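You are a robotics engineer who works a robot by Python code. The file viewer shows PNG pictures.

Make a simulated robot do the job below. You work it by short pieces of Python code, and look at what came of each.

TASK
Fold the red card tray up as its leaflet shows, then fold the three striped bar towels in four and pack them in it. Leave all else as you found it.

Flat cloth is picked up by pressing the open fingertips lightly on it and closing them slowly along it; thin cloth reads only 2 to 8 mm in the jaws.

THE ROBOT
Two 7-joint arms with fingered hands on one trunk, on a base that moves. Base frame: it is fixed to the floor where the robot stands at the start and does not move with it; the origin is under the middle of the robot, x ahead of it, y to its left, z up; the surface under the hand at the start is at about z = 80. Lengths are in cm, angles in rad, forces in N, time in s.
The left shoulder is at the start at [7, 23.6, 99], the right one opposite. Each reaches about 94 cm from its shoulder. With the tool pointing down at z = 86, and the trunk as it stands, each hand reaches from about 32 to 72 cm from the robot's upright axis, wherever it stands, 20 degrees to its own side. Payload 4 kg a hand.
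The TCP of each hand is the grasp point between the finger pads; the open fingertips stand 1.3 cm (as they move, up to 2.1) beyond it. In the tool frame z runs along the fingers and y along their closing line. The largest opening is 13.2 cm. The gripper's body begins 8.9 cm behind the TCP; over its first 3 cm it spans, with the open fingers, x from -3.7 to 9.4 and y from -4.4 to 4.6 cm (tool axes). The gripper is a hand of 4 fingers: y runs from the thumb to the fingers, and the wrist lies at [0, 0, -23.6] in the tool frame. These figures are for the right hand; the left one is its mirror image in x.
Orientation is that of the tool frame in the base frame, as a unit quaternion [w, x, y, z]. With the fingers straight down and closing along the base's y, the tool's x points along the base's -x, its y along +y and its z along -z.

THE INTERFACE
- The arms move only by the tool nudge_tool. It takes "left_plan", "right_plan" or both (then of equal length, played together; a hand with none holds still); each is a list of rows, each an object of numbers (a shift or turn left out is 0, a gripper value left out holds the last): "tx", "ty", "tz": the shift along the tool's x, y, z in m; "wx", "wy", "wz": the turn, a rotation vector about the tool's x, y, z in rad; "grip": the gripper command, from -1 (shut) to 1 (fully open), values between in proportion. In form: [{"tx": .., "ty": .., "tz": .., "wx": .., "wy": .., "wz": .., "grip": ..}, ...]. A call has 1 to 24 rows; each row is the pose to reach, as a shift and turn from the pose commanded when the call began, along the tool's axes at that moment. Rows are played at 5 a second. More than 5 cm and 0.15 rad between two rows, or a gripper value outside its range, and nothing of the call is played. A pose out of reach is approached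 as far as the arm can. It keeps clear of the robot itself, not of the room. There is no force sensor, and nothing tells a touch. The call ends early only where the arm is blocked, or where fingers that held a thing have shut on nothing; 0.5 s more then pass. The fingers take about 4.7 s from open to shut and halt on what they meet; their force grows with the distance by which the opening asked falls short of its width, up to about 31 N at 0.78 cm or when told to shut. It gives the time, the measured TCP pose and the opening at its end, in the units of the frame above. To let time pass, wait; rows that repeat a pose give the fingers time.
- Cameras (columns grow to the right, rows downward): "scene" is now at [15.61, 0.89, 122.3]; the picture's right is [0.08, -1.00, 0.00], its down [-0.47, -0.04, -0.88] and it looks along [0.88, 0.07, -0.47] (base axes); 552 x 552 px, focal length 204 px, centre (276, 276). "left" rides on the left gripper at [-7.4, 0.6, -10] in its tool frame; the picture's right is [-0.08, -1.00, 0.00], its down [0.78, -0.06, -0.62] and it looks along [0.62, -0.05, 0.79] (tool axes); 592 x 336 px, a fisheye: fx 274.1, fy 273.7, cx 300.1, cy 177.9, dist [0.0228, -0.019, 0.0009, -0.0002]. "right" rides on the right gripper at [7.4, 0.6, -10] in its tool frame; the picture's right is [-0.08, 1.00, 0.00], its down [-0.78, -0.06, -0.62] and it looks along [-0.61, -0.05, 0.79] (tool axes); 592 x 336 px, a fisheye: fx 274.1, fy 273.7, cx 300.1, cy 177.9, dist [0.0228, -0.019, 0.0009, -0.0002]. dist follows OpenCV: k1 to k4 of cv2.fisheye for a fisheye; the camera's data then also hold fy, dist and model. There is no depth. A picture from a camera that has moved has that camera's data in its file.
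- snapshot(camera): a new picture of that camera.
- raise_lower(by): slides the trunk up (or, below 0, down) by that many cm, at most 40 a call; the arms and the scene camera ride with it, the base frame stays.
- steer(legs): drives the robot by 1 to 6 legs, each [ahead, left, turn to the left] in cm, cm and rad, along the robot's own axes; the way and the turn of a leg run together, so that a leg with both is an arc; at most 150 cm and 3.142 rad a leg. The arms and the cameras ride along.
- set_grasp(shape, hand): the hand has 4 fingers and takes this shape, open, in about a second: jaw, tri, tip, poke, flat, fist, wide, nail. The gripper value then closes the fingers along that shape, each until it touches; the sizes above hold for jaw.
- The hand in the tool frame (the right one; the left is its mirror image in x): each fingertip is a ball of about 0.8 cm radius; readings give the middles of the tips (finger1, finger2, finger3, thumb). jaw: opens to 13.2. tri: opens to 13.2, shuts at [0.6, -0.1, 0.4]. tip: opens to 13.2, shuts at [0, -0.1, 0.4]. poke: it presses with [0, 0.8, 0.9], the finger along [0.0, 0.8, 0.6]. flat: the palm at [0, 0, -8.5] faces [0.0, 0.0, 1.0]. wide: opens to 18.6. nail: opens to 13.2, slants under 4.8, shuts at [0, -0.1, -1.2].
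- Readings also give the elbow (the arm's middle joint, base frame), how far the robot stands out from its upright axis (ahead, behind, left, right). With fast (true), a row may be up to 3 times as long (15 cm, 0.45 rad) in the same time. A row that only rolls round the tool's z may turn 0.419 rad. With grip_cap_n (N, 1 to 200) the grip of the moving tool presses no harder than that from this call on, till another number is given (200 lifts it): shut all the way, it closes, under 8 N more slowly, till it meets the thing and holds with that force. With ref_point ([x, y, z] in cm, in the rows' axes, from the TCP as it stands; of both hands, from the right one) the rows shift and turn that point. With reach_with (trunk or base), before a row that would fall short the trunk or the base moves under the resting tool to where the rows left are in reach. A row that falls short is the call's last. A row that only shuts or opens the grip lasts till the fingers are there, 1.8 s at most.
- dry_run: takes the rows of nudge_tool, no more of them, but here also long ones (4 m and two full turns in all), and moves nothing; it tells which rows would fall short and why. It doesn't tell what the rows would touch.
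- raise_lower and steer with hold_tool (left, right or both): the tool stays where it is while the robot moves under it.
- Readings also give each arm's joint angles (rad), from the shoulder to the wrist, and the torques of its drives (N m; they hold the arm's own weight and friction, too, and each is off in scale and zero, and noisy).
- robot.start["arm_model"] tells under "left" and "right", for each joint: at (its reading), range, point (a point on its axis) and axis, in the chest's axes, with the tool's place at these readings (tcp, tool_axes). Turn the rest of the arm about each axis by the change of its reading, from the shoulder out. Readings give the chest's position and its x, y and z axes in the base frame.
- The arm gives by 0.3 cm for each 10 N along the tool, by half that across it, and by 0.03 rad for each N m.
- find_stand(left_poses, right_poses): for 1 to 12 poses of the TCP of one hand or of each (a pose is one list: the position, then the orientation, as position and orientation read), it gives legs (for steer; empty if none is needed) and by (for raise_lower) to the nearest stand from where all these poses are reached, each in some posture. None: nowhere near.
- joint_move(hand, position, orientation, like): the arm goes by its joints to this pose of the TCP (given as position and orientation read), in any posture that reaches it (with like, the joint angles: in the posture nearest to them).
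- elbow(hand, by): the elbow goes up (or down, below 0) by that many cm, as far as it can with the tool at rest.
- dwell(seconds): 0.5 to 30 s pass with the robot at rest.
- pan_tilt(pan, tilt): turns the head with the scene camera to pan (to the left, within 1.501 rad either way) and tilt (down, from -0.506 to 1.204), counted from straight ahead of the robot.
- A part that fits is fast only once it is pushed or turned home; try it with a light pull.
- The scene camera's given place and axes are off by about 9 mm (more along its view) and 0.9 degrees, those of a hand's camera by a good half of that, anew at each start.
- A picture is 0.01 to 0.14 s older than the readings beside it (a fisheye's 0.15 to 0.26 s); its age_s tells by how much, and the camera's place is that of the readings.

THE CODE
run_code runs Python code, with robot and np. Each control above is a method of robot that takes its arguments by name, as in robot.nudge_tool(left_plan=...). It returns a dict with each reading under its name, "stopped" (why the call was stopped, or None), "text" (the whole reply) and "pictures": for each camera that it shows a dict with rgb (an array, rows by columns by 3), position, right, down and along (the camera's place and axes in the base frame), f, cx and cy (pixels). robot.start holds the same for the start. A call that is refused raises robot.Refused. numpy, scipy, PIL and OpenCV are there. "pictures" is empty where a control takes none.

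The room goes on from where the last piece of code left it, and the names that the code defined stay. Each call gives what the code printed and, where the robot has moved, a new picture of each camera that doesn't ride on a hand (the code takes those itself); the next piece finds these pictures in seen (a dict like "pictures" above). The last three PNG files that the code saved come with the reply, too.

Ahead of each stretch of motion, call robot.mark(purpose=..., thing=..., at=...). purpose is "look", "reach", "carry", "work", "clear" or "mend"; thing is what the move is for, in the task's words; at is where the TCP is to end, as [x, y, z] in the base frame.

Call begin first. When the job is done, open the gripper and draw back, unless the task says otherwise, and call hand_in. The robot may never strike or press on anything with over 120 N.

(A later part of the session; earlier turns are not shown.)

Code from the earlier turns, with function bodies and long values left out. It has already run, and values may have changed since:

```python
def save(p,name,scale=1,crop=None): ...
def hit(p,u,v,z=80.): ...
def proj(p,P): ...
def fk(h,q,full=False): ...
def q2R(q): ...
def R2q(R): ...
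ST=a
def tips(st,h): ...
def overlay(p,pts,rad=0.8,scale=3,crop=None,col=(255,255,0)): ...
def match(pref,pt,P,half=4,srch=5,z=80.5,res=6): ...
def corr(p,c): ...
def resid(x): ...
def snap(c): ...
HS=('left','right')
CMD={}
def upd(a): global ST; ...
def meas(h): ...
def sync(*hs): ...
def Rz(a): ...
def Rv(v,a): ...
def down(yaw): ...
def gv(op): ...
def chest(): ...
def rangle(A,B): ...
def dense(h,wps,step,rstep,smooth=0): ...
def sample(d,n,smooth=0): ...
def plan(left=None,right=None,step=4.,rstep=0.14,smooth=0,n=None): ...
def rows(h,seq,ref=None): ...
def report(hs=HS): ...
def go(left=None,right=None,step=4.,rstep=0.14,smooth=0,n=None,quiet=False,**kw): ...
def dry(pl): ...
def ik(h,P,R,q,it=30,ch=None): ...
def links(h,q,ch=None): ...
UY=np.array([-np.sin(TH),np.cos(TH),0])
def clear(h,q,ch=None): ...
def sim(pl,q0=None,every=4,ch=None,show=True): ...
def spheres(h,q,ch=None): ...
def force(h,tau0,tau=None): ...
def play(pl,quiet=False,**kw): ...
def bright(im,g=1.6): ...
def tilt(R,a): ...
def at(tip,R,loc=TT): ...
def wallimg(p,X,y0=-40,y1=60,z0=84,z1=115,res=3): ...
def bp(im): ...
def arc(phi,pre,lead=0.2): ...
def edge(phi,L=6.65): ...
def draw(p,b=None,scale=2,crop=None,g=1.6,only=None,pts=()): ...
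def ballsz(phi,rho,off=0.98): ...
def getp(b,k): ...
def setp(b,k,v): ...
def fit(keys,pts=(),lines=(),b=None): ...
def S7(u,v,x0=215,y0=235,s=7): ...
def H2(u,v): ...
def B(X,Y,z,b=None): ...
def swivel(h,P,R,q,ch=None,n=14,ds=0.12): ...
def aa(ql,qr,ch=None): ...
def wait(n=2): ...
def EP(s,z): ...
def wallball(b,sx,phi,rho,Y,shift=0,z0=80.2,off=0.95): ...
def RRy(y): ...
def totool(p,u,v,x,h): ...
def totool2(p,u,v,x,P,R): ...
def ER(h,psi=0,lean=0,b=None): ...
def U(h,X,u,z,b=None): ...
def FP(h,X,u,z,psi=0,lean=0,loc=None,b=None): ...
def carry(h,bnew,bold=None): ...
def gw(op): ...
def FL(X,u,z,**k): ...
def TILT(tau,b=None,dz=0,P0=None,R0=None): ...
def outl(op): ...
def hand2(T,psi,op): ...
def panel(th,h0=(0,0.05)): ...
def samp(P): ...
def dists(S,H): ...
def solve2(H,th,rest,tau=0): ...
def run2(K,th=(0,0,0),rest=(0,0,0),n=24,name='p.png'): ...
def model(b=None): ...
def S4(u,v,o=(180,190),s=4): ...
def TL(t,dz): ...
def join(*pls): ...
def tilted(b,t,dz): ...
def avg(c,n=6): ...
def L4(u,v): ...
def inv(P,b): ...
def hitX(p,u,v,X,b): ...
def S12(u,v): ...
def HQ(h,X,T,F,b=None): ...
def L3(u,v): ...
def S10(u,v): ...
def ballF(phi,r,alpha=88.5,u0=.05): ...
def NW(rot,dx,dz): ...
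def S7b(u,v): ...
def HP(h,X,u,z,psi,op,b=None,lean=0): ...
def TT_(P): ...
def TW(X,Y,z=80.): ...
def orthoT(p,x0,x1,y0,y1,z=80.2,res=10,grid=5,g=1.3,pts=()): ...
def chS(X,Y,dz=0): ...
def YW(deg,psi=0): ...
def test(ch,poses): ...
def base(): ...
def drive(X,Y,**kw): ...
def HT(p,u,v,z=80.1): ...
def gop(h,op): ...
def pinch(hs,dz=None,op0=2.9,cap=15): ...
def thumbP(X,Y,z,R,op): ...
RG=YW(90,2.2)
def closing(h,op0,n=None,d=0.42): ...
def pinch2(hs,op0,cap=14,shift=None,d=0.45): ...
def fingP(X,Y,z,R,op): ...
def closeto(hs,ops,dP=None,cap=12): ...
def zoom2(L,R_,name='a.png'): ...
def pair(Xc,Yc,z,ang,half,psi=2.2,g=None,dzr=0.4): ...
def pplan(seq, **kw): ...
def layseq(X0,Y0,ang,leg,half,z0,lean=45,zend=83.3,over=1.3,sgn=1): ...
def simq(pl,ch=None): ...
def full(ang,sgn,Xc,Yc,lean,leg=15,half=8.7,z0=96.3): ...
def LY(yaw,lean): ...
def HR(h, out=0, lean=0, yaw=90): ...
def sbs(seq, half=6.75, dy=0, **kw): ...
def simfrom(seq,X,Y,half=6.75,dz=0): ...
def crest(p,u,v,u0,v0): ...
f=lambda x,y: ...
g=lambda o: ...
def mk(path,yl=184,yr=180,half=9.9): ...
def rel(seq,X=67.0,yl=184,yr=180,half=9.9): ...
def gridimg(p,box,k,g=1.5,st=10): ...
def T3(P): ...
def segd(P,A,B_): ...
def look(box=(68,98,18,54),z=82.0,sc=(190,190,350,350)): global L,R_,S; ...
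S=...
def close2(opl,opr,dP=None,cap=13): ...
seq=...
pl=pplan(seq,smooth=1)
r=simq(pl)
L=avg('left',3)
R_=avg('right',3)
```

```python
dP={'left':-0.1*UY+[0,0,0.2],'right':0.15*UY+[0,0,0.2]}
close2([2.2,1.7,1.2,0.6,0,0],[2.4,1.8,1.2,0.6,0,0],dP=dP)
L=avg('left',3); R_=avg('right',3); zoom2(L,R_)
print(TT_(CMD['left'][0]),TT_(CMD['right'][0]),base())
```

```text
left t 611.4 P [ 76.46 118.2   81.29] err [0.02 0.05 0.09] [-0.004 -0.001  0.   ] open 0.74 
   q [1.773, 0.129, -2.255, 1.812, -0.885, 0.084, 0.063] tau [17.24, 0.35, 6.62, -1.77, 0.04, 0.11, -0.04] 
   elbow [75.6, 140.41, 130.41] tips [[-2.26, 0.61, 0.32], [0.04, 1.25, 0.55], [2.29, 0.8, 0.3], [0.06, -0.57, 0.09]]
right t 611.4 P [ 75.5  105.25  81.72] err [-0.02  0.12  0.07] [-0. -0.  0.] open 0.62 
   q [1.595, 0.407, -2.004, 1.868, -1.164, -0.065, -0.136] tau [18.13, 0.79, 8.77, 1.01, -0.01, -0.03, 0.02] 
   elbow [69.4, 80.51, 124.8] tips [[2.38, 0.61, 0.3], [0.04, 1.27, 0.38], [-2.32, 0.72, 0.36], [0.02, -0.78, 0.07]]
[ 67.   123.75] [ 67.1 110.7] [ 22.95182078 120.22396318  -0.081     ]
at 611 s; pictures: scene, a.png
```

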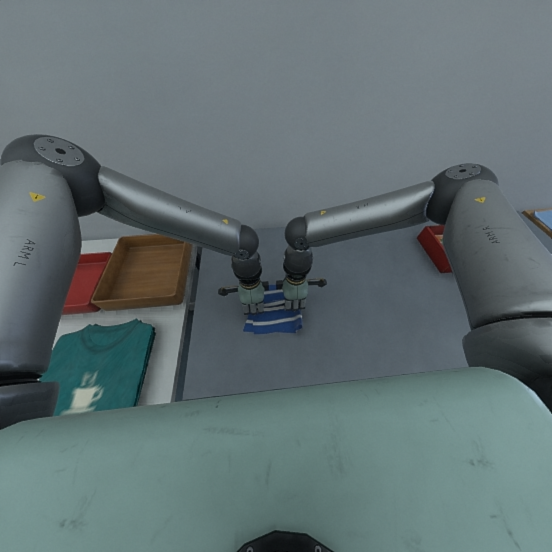

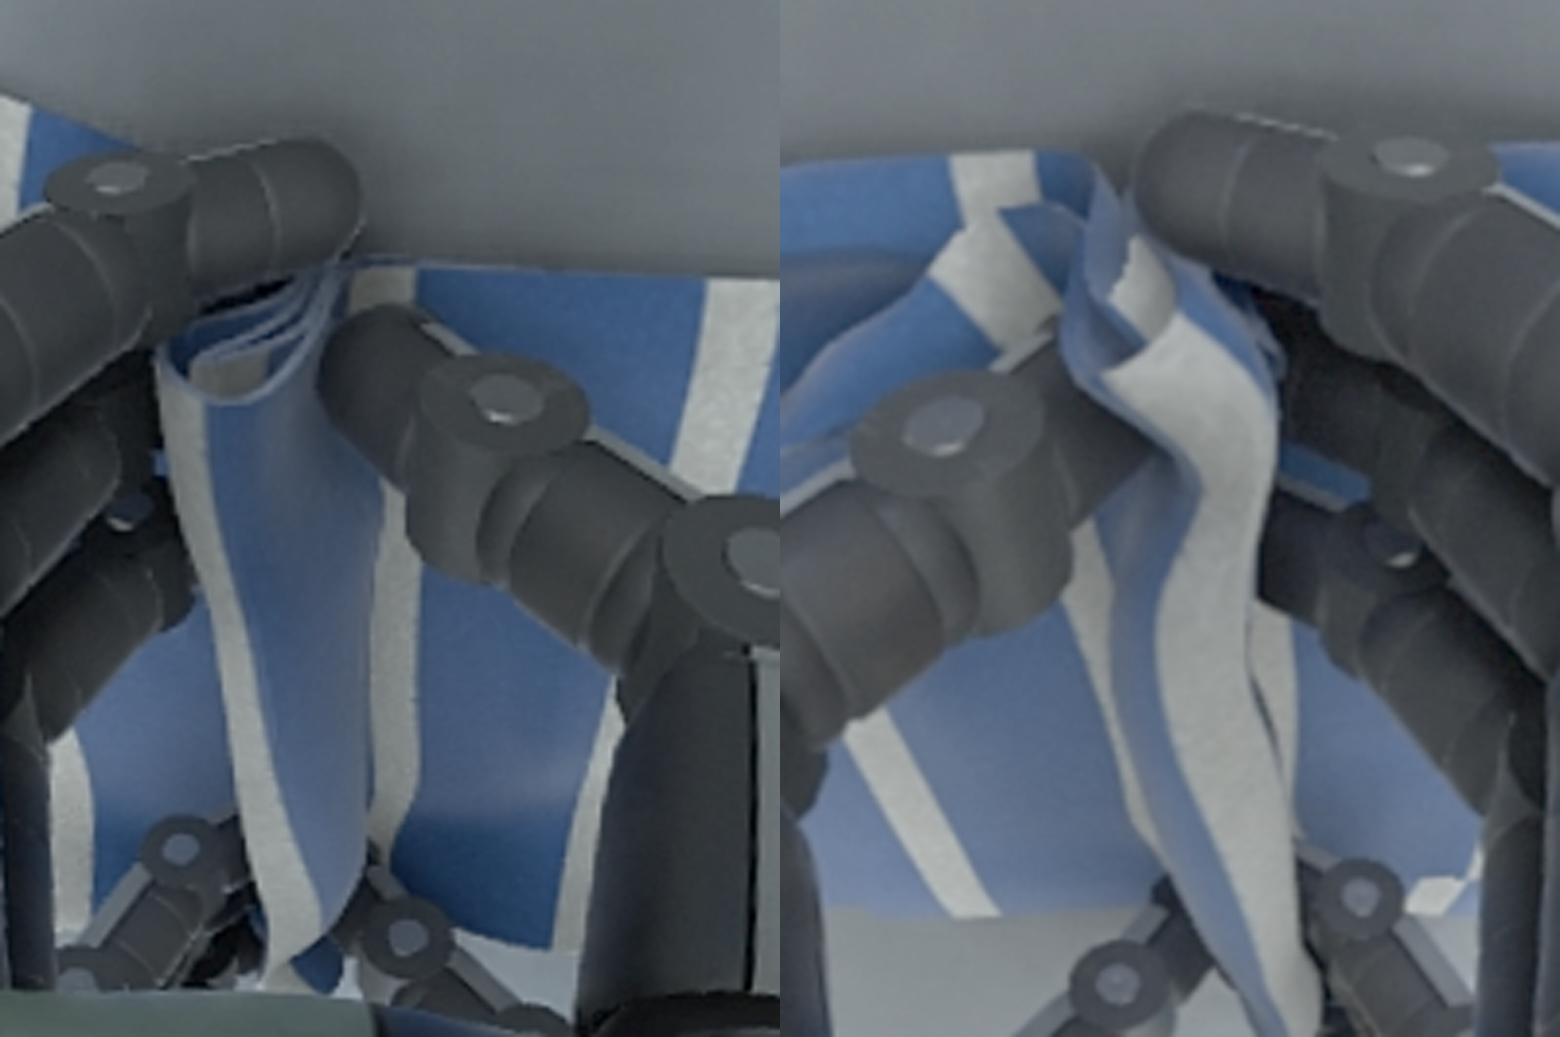

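```python
seq=[(67.05,117.2,84,1,0,None,1.2),(67.3,117.4,92,3,0,None,2.2),(71,118.3,98.5,5,0,None,2.6),(75.3,119.2,100.8,5,0,None,2.0)]
pl=sbs(seq,half=6.5,smooth=1)
r=simq(pl); print(len(pl['left']), r[:4])
robot.mark(purpose='work',thing='blue striped bar towel',at=[float(x) for x in TW(75.3,119.2,100.8)])
play(pl,grip_cap_n=13)
look()
```

```text
12 (np.float64(3.987328568884652e-06), np.float64(3.607843838008404), array([40.75193904, 28.73996775,  9.52824477]), np.float64(0.1405543089042567))
left t 614.5 P [ 84.8  119.51 100.84] err [-0.07  0.06  0.04] [-0.002  0.004 -0.001] open 0.0 
   q [2.119, 0.309, -2.119, 1.775, -1.011, 0.449, -0.103] tau [18.18, 0.84, 7.8, -3.37, -0.15, -0.07, -0.02] 
   elbow [71.49, 146.71, 141.62] tips [[-2.27, 0.21, 0.24], [-0.02, 1.47, 0.72], [2.26, 0.64, 0.41], [0.02, -0.5, 0.23]]
right t 614.5 P [ 83.79 106.58 101.16] err [-0.06  0.09 -0.04] [-0.004 -0.001  0.002] open 0.26 
   q [2.012, 0.401, -1.955, 1.773, -1.203, 0.368, -0.201] tau [20.3, 2.39, 9.62, -1.81, -0.18, -0.18, 0.13] 
   elbow [66.81, 80.9, 138.41] tips [[2.29, 0.39, 0.4], [-0.04, 1.26, 0.71], [-2.28, 0.52, 0.38], [0.02, -0.69, 0.26]]
at 616 s; pictures: scene, h.png, s.png
```

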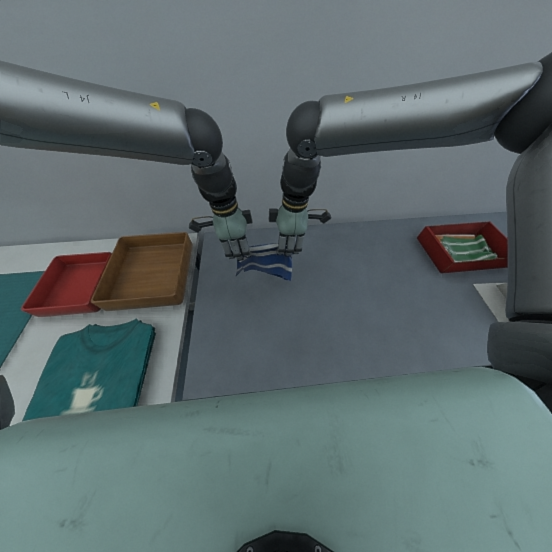

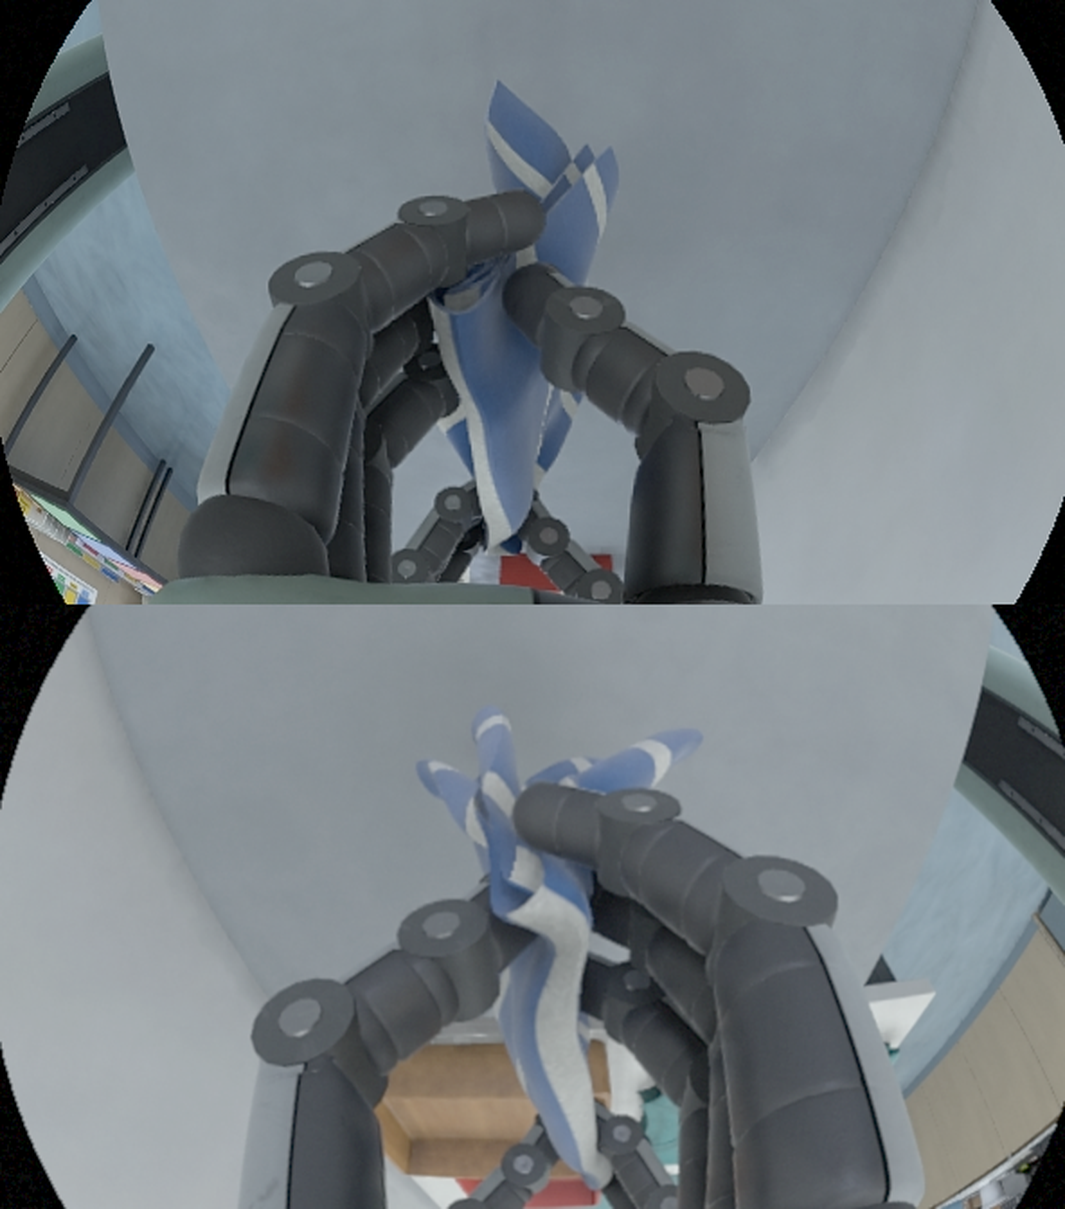

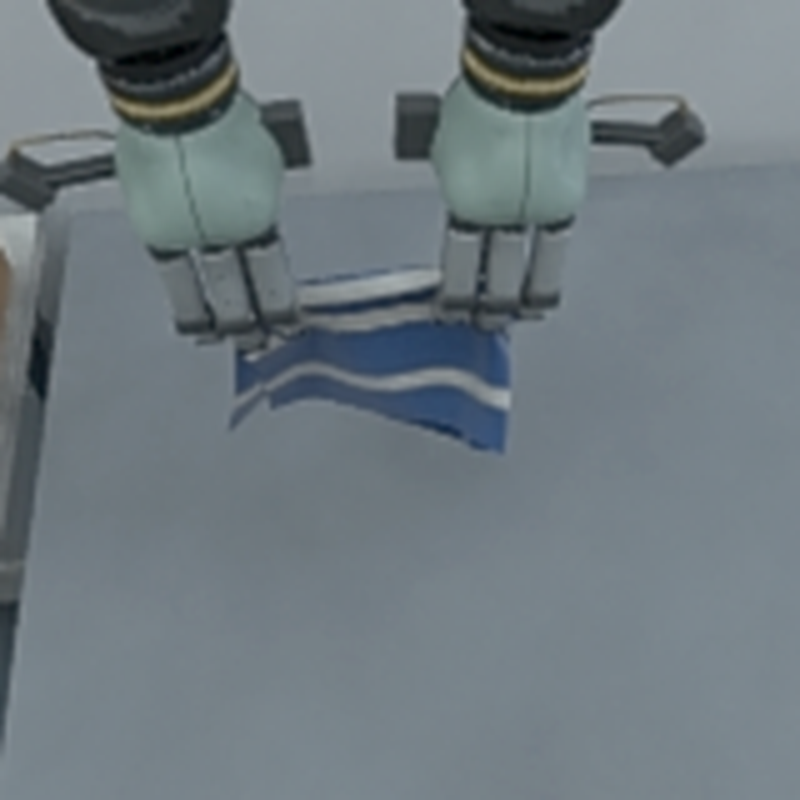

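```python
zoom2(L,R_)
k=1.8; o=336*1.8
for nm,uv,cam,Pt in (('near right',(702/k,(735-o)/k),R_,CMD['right'][0]),('far right in',(488/k,(708-o)/k),R_,CMD['right'][0]),('far right out',(418/k,(765-o)/k),R_,CMD['right'][0]),('near left',(498/k,80/k),L,CMD['left'][0]),('far left',(612/k,148/k),L,CMD['left'][0])):
    for z in (90,91,92,93,94):
        P=hit(cam,*uv,z=z); print(nm,T3(P),'d',np.linalg.norm(P-Pt).round(1),'inS',((proj(S,P)-190)*5).round(0))
```

```text
near right [ 68. 113.  90.] d 13.4 inS [481. 492.]
near right [ 68.3 112.6  91. ] d 12.4 inS [488. 479.]
near right [ 68.6 112.2  92. ] d 11.4 inS [494. 466.]
near right [ 68.9 111.9  93. ] d 10.4 inS [500. 452.]
near right [ 69.3 111.5  94. ] d 9.5 inS [507. 439.]
far right in [ 77.  111.3  90. ] d 11.4 inS [488. 377.]
far right in [ 76.9 111.   91. ] d 10.5 inS [493. 369.]
far right in [ 76.8 110.7  92. ] d 9.5 inS [499. 361.]
far right in [ 76.6 110.4  93. ] d 8.6 inS [505. 353.]
far right in [ 76.5 110.1  94. ] d 7.7 inS [511. 345.]
far right out [ 80.5 113.6  90. ] d 12.4 inS [449. 340.]
far right out [ 80.2 113.2  91. ] d 11.3 inS [456. 334.]
far right out [ 79.9 112.8  92. ] d 10.3 inS [463. 328.]
far right out [ 79.6 112.3  93. ] d 9.3 inS [470. 321.]
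far right out [ 79.3 111.9  94. ] d 8.3 inS [478. 315.]
near left [ 73.8 128.7  90. ] d 11.3 inS [233. 439.]
near left [ 73.8 129.   91. ] d 10.5 inS [226. 430.]
near left [ 73.9 129.3  92. ] d 9.6 inS [219. 420.]
near left [ 74.  129.6  93. ] d 8.8 inS [212. 411.]
near left [ 74.  129.8  94. ] d 8.1 inS [205. 401.]
far left [ 79.1 125.9  90. ] d 11.4 inS [274. 371.]
far left [ 78.9 126.3  91. ] d 10.4 inS [267. 365.]
far left [ 78.7 126.7  92. ] d 9.5 inS [259. 358.]
far left [ 78.5 127.1  93. ] d 8.6 inS [250. 352.]
far left [ 78.3 127.5  94. ] d 7.7 inS [242. 345.]
at 616 s; pictures: a.png
```

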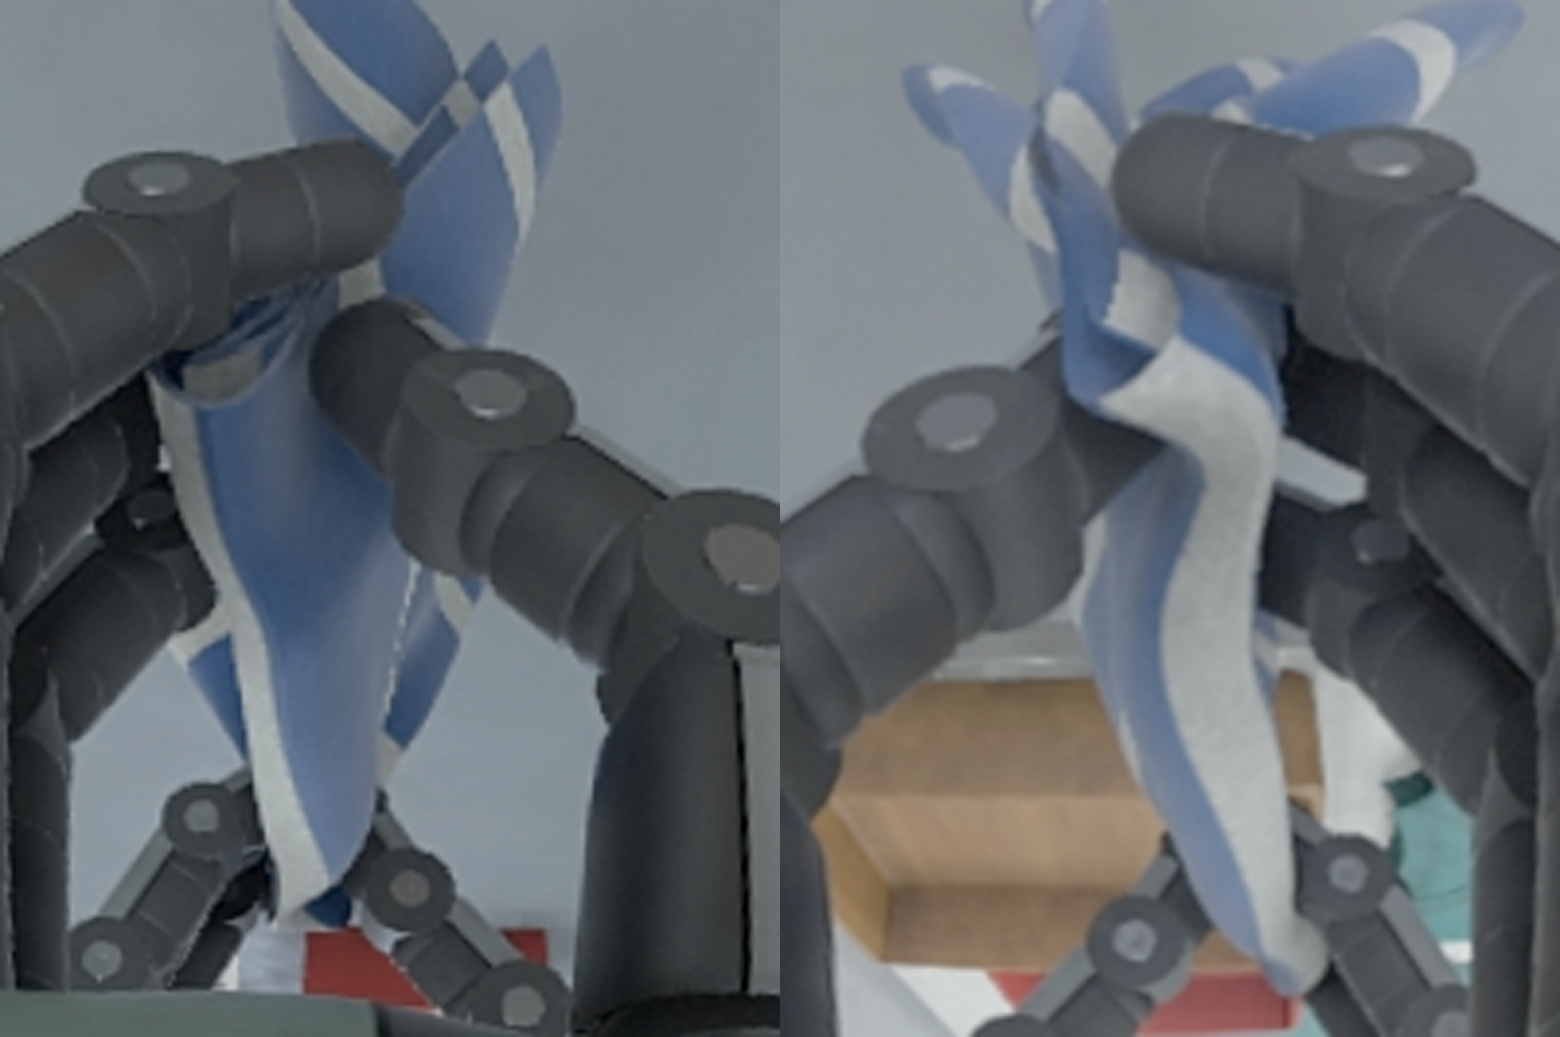

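```python
robot.mark(purpose='carry',thing='blue striped bar towel',at=[float(x) for x in TW(85.6,37.4,86.5)])
a=drive(26,37.7)
print([ (TT_(CMD[h][0]).round(2),CMD[h][0][2].round(2),ST[h+'_opening']) for h in HS])
look()
save(np.hstack([orthoT(L,68,98,18,54,z=87,res=16),orthoT(R_,68,98,18,54,z=87,res=16,g=1.7)]),'o.png')
Yc=37.4
seqA=[(78.9,Yc,97.3,6,13,None,2.0),(78.2,Yc,94.3,7,23,None,1.4)]
seqB=[(78.9,Yc,92.8,7,24,None,1.2),(81.9,Yc,91.0,7,22,None,1.7),(84.5,Yc,88.5,6,16,None,1.6),(85.7,Yc,86.6,5,10,None,1.2)]
pl=sbs(seqA+seqB,half=6.5,smooth=1,rstep=0.11)
r=simq(pl); print(len(pl['left']), r[:4]); dry(pl)
```

```text
leg [  3.3  -82.51   0.  ] None [26.35 38.39 -0.07] t 620.4 chest z 125.3
[(array([78.64, 44.39]), np.float64(100.81), 0.0), (array([78.8 , 31.48]), np.float64(101.18), 0.26)]
12 (np.float64(4.9374066881138525e-05), np.float64(4.050772906284209), array([12.15641837, 13.36792455, 13.574916  ]), np.float64(0.20042584891788007))
every row is in reach
left fingertips at the last pose, as now bent (base frame): [[88.8, 39.2, 86.2], [87.4, 37.0, 86.2], [88.1, 34.7, 86.5], [89.3, 36.9, 86.3]]
right fingertips at the last pose, as now bent (base frame): [[87.2, 21.8, 86.5], [86.5, 24.2, 86.7], [87.5, 26.4, 86.9], [88.5, 24.0, 86.7]]
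at 621 s; pictures: scene, h.png, s.png, o.png
```

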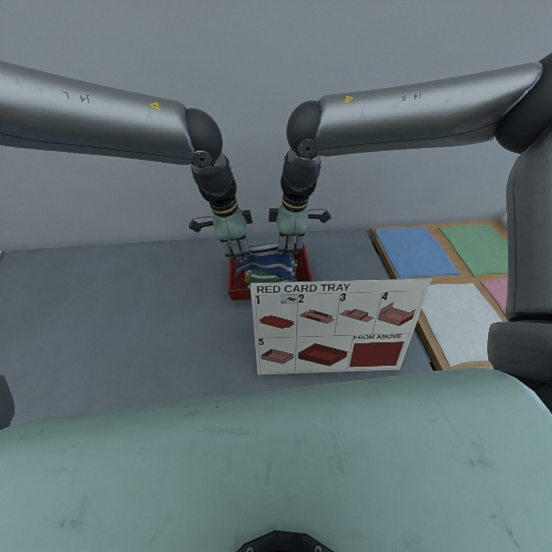

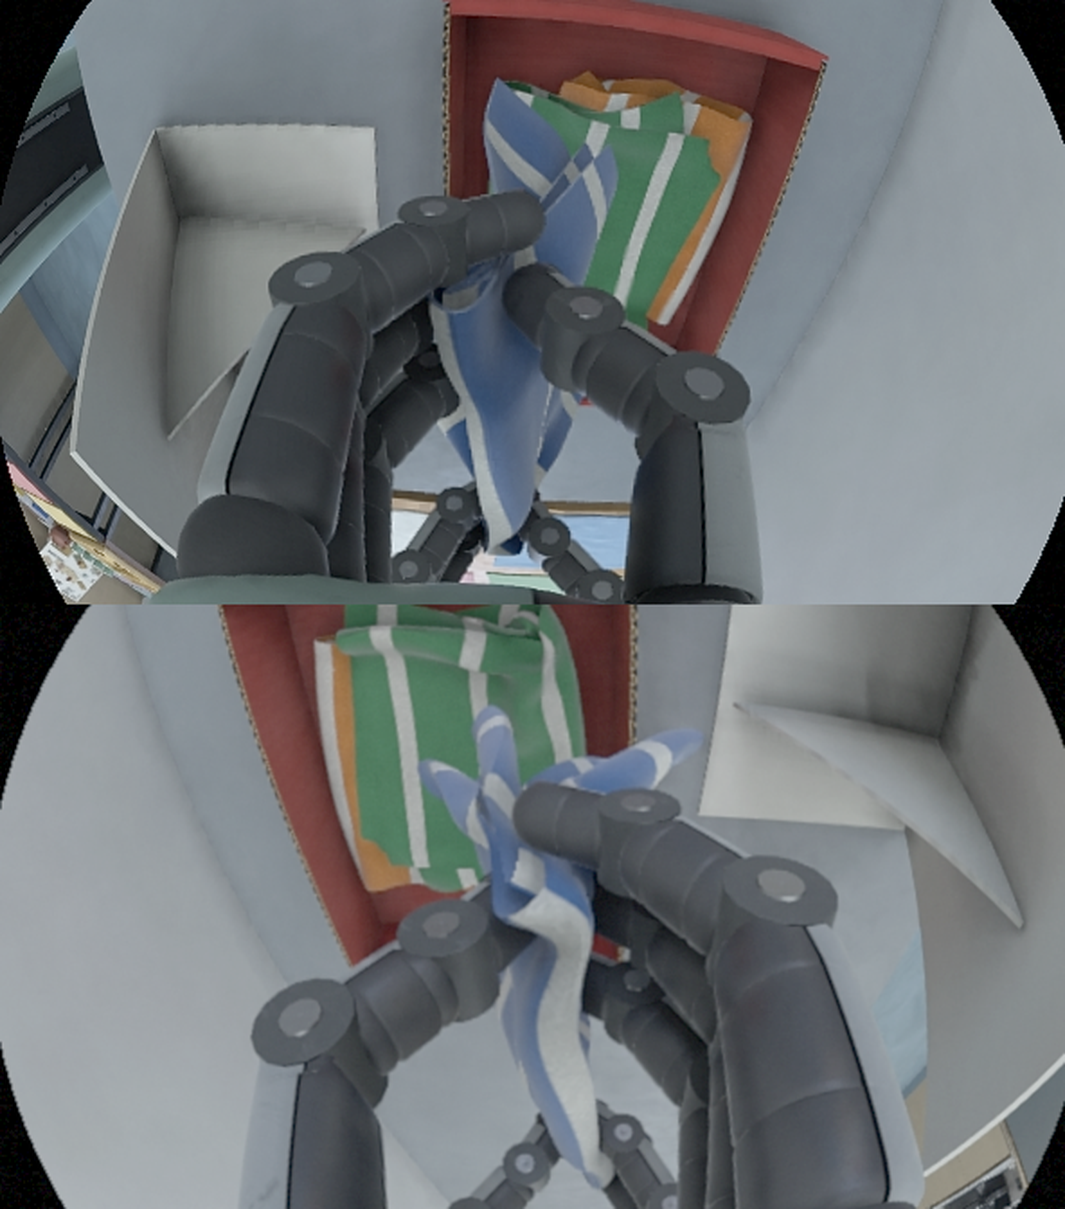

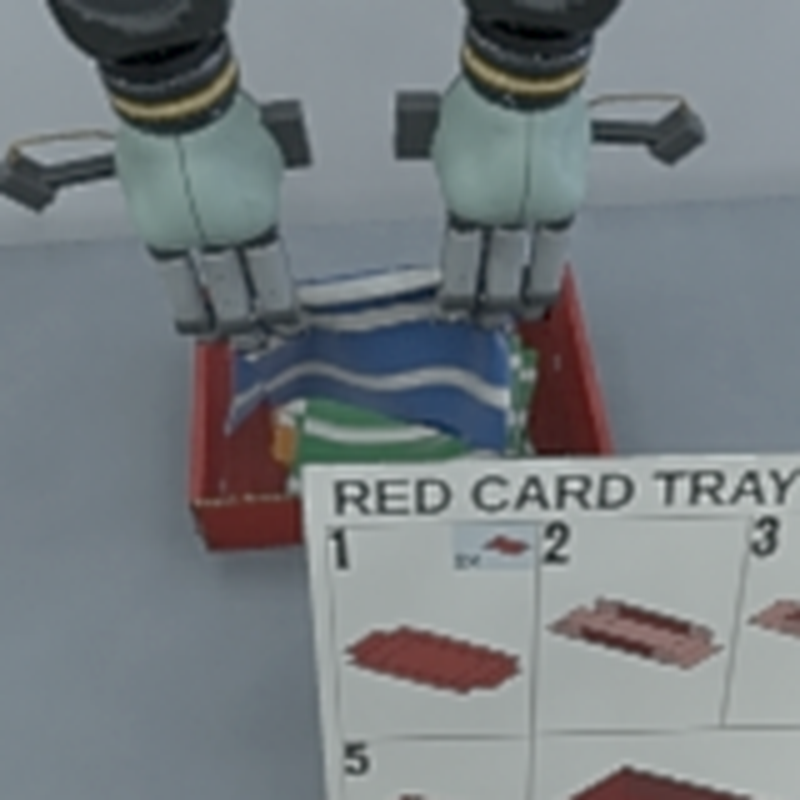

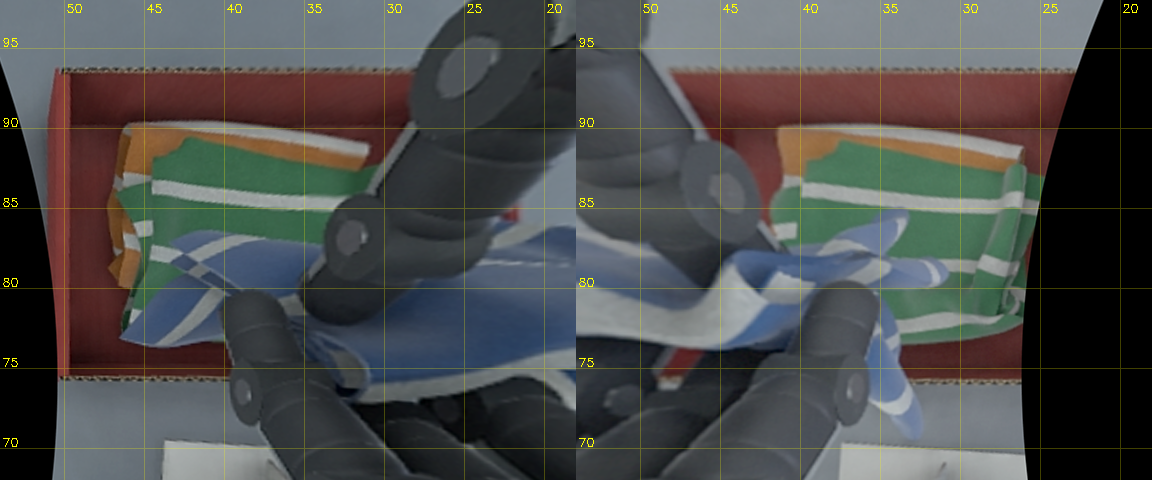

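```python
Yc=37.3
seqA=[(79.3,Yc,97.3,6,13,None,2.0),(78.8,Yc,94.3,7,23,None,1.4)]
play(sbs(seqA,half=6.5,smooth=1,rstep=0.11),grip_cap_n=13)
look()
```

```text
left t 622.3 P [82.   37.35 94.29] err [ 0.03 -0.18 -0.01] [ 0.     0.    -0.003] open 0.0 
   q [1.906, 0.113, -2.26, 1.311, -1.051, 0.895, -0.363] tau [21.99, 1.73, 6.37, -3.34, -0.4, 0.33, -0.02] 
   elbow [71.49, 58.43, 134.91] tips [[-2.27, 0.21, 0.24], [-0.02, 1.47, 0.72], [2.26, 0.64, 0.41], [0.02, -0.5, 0.23]]
right t 622.3 P [81.02 24.5  94.69] err [ 0.06 -0.07 -0.01] [ 0.005 -0.002  0.002] open 0.22 
   q [1.833, 0.23, -2.098, 1.309, -1.274, 0.771, -0.511] tau [24.71, 1.96, 8.27, -1.78, -0.59, 0.23, 0.09] 
   elbow [67.9, 4.61, 132.7] tips [[2.29, 0.39, 0.4], [-0.04, 1.26, 0.71], [-2.32, 0.58, 0.4], [0.01, -0.71, 0.11]]
at 623 s; pictures: scene, h.png, s.png
```

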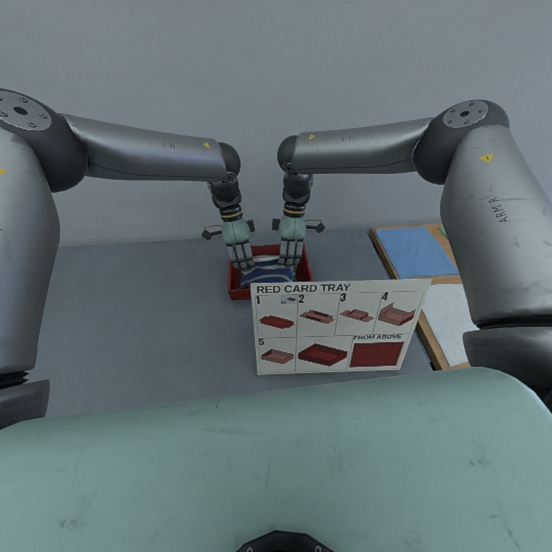

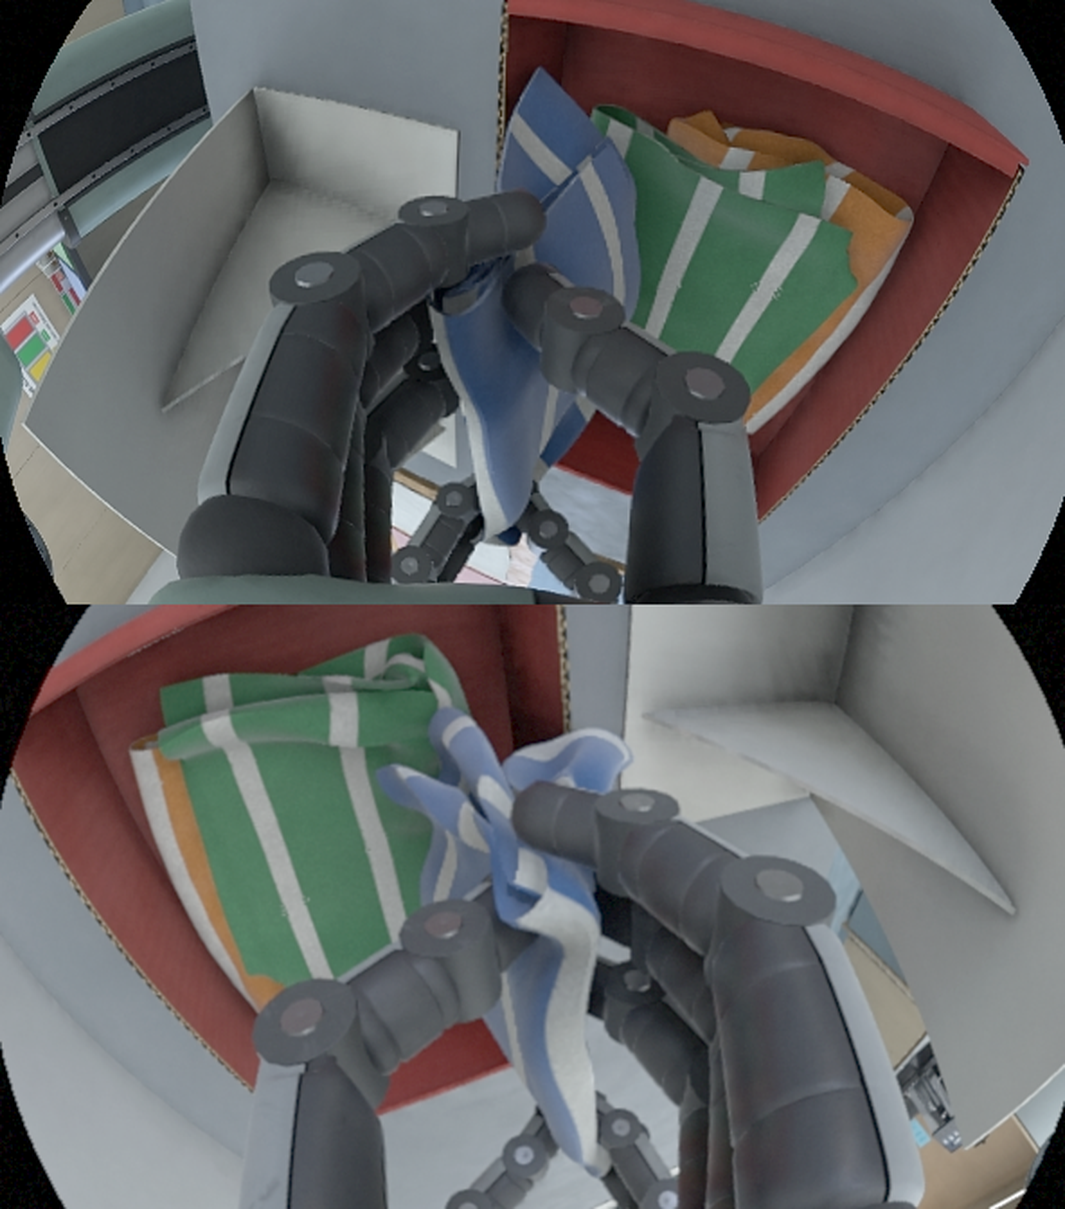

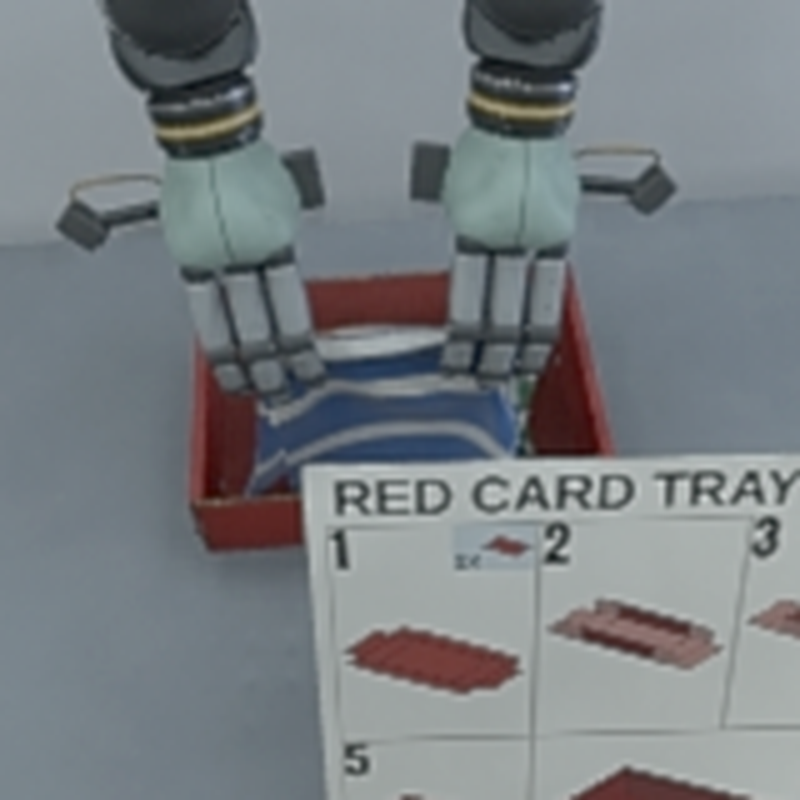

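```python
seqB=[(80.0,Yc,92.9,7,24,None,1.2),(82.8,Yc,91.1,7,22,None,1.6),(85.2,Yc,88.6,6,16,None,1.5),(86.4,Yc,86.6,5,10,None,1.2)]
pl=sbs(seqB,half=6.5,smooth=1,rstep=0.11)
r=simq(pl); print(len(pl['left']), r[:4])
play(pl,grip_cap_n=13)
look()
```

```text
8 (np.float64(2.5689486874350587e-05), np.float64(3.651068276032543), array([14.71337266, 12.57069894, 13.57441441]), np.float64(0.18715209123188536))
left t 625.2 P [89.62 36.7  86.56] err [ 0.07 -0.23 -0.04] [-0.002 -0.002  0.002] open 0.0 
   q [1.728, 0.044, -2.251, 1.073, -1.023, 0.635, -0.466] tau [23.41, 1.27, 5.59, -3.78, -0.26, 0.09, -0.02] 
   elbow [72.49, 55.8, 128.9] tips [[-2.27, 0.21, 0.24], [-0.02, 1.47, 0.72], [2.26, 0.64, 0.41], [0.02, -0.5, 0.23]]
right t 625.2 P [88.59 23.9  86.92] err [ 0.05 -0.07 -0.08] [-0.001 -0.004 -0.001] open 0.17 
   q [1.712, 0.141, -2.171, 1.115, -1.108, 0.562, -0.539] tau [25.19, 2.44, 7.53, -2.23, -0.32, -0.11, 0.11] 
   elbow [69.0, 7.4, 128.59] tips [[2.29, 0.39, 0.4], [-0.04, 1.26, 0.71], [-2.32, 0.51, 0.32], [0.03, -0.78, 0.17]]
at 626 s; pictures: scene, h.png, s.png
```

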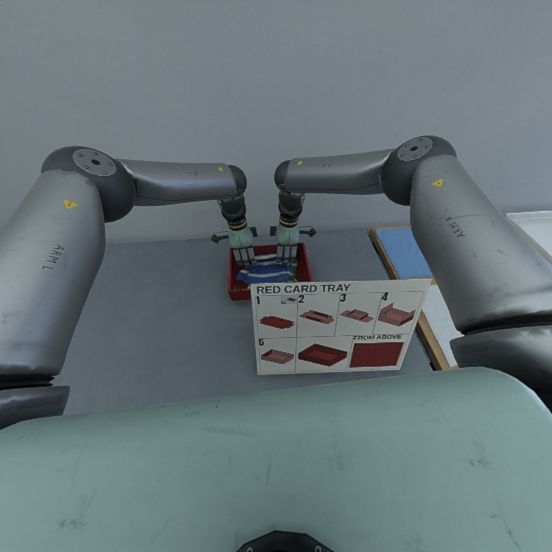

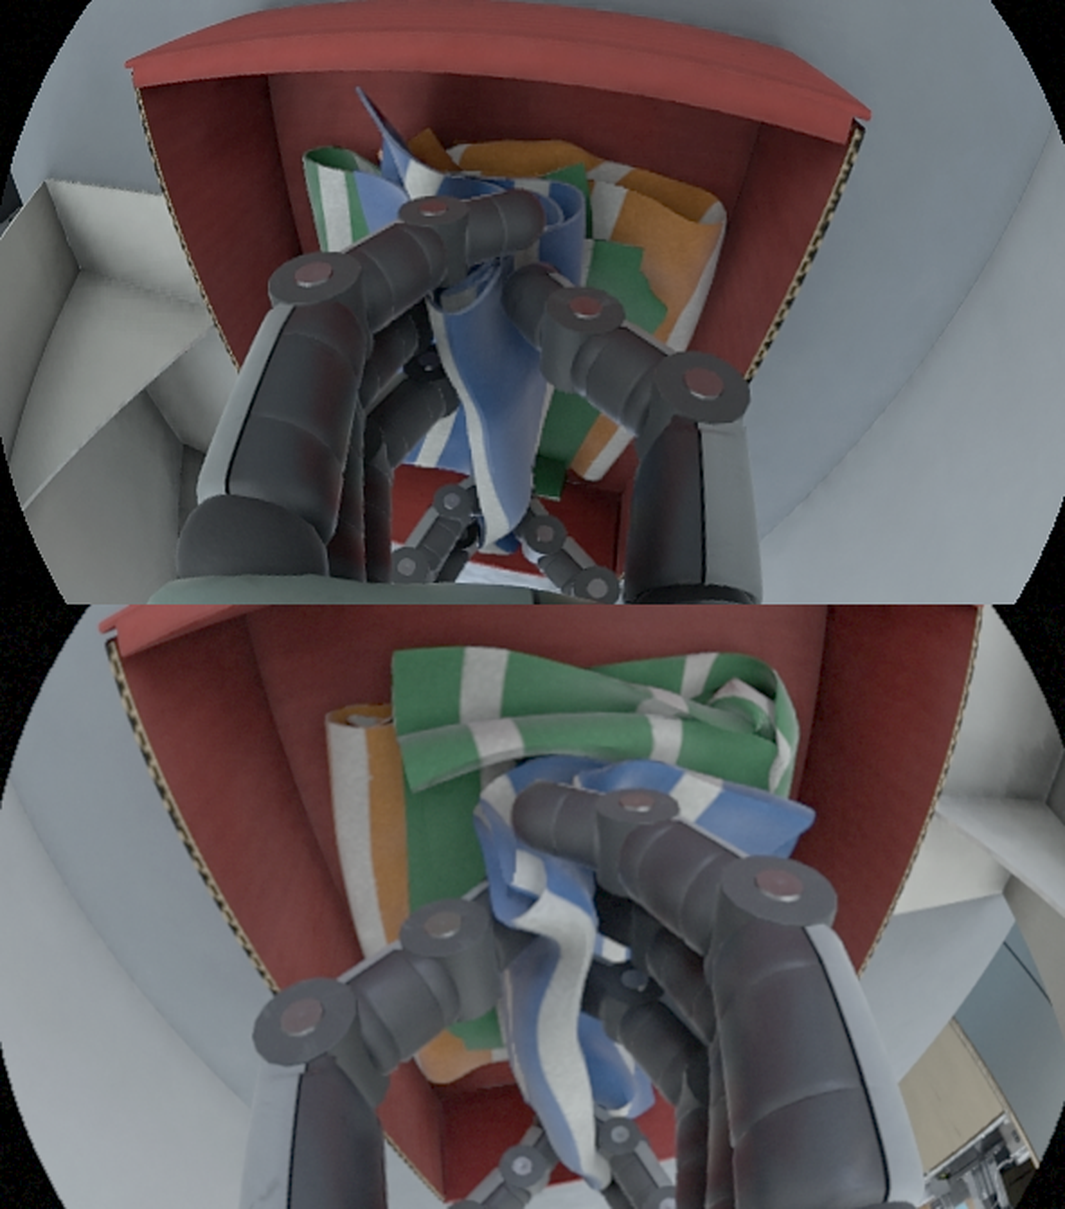

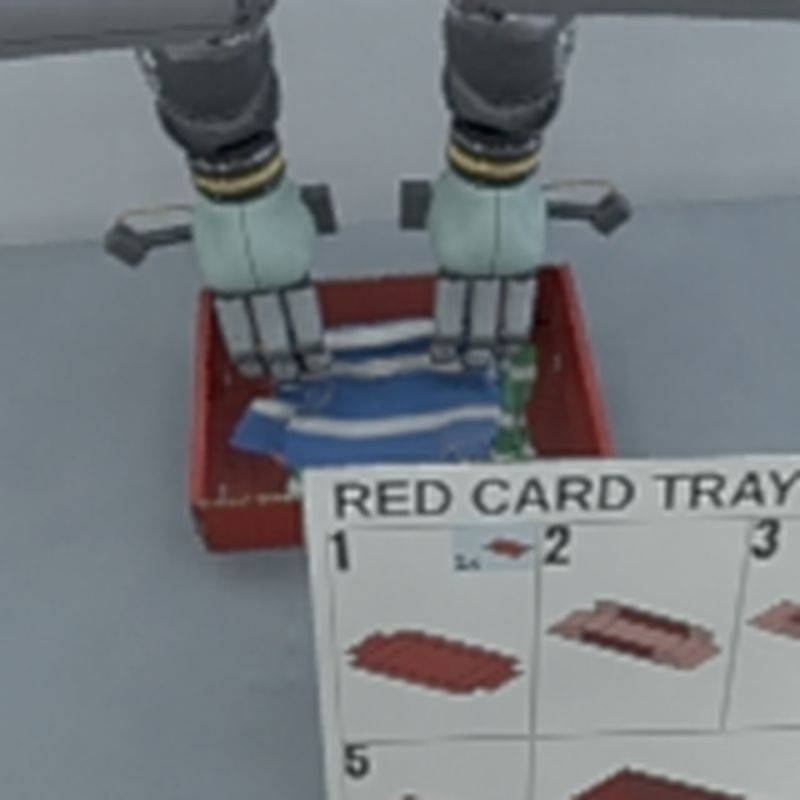

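```python
seqC=[(86.7,Yc,86.3,5,7,1.6,0.8),(87.5,Yc,86.0,5,1,2.5,0.7),(88.6,Yc,86.5,5,-6,2.6,0.8),(89.7,Yc,87.4,5,-12,2.6,0.9),(89.6,Yc,90,5,-10,2.8,1.5),(87.5,Yc,95,5,-4,3.6,2.4)]
pl=sbs(seqC,half=6.5,rstep=0.09)
r=simq(pl); print(len(pl['left']), r[:4])
robot.mark(purpose='clear',thing='blue striped bar towel',at=[float(x) for x in TW(87.5,Yc,95)])
if r[0]<0.05 and r[1]>3:
    play(pl,grip_cap_n=13)
    look()
    save(np.hstack([orthoT(L,68,98,18,54,z=84.5,res=16),orthoT(R_,68,98,18,54,z=84.5,res=16,g=1.7)]),'o.png')
```

```text
12 (np.float64(2.2057494775855576e-05), np.float64(4.216006962299021), array([14.78397166, 14.05877648, 13.2442058 ]), np.float64(0.3145997321630105))
left t 628.4 P [90.67 36.71 95.04] err [ 0.02 -0.14  0.04] [ 0.001 -0.     0.   ] open 3.36 
   q [1.913, 0.208, -2.117, 1.428, -1.031, 0.358, -0.325] tau [21.52, 0.47, 8.13, -3.39, 0.17, 0.11, -0.04] 
   elbow [71.31, 61.4, 135.38] tips [[-2.29, 2.48, 0.63], [-0.02, 2.58, 0.57], [2.25, 2.53, 0.63], [0.01, -2.73, 0.39]]
right t 628.4 P [89.66 23.79 95.41] err [ 0.03 -0.1   0.01] [ 0.002 -0.005 -0.002] open 3.36 
   q [1.897, 0.305, -2.066, 1.473, -1.091, 0.309, -0.374] tau [22.89, 1.11, 9.35, -2.14, 0.16, 0.01, 0.0] 
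   elbow [66.61, 2.1, 134.8] tips [[2.25, 2.62, 0.62], [0.08, 2.61, 0.55], [-2.31, 2.44, 0.62], [0.01, -2.78, 0.41]]
at 628 s; pictures: scene, h.png, s.png, o.png
```

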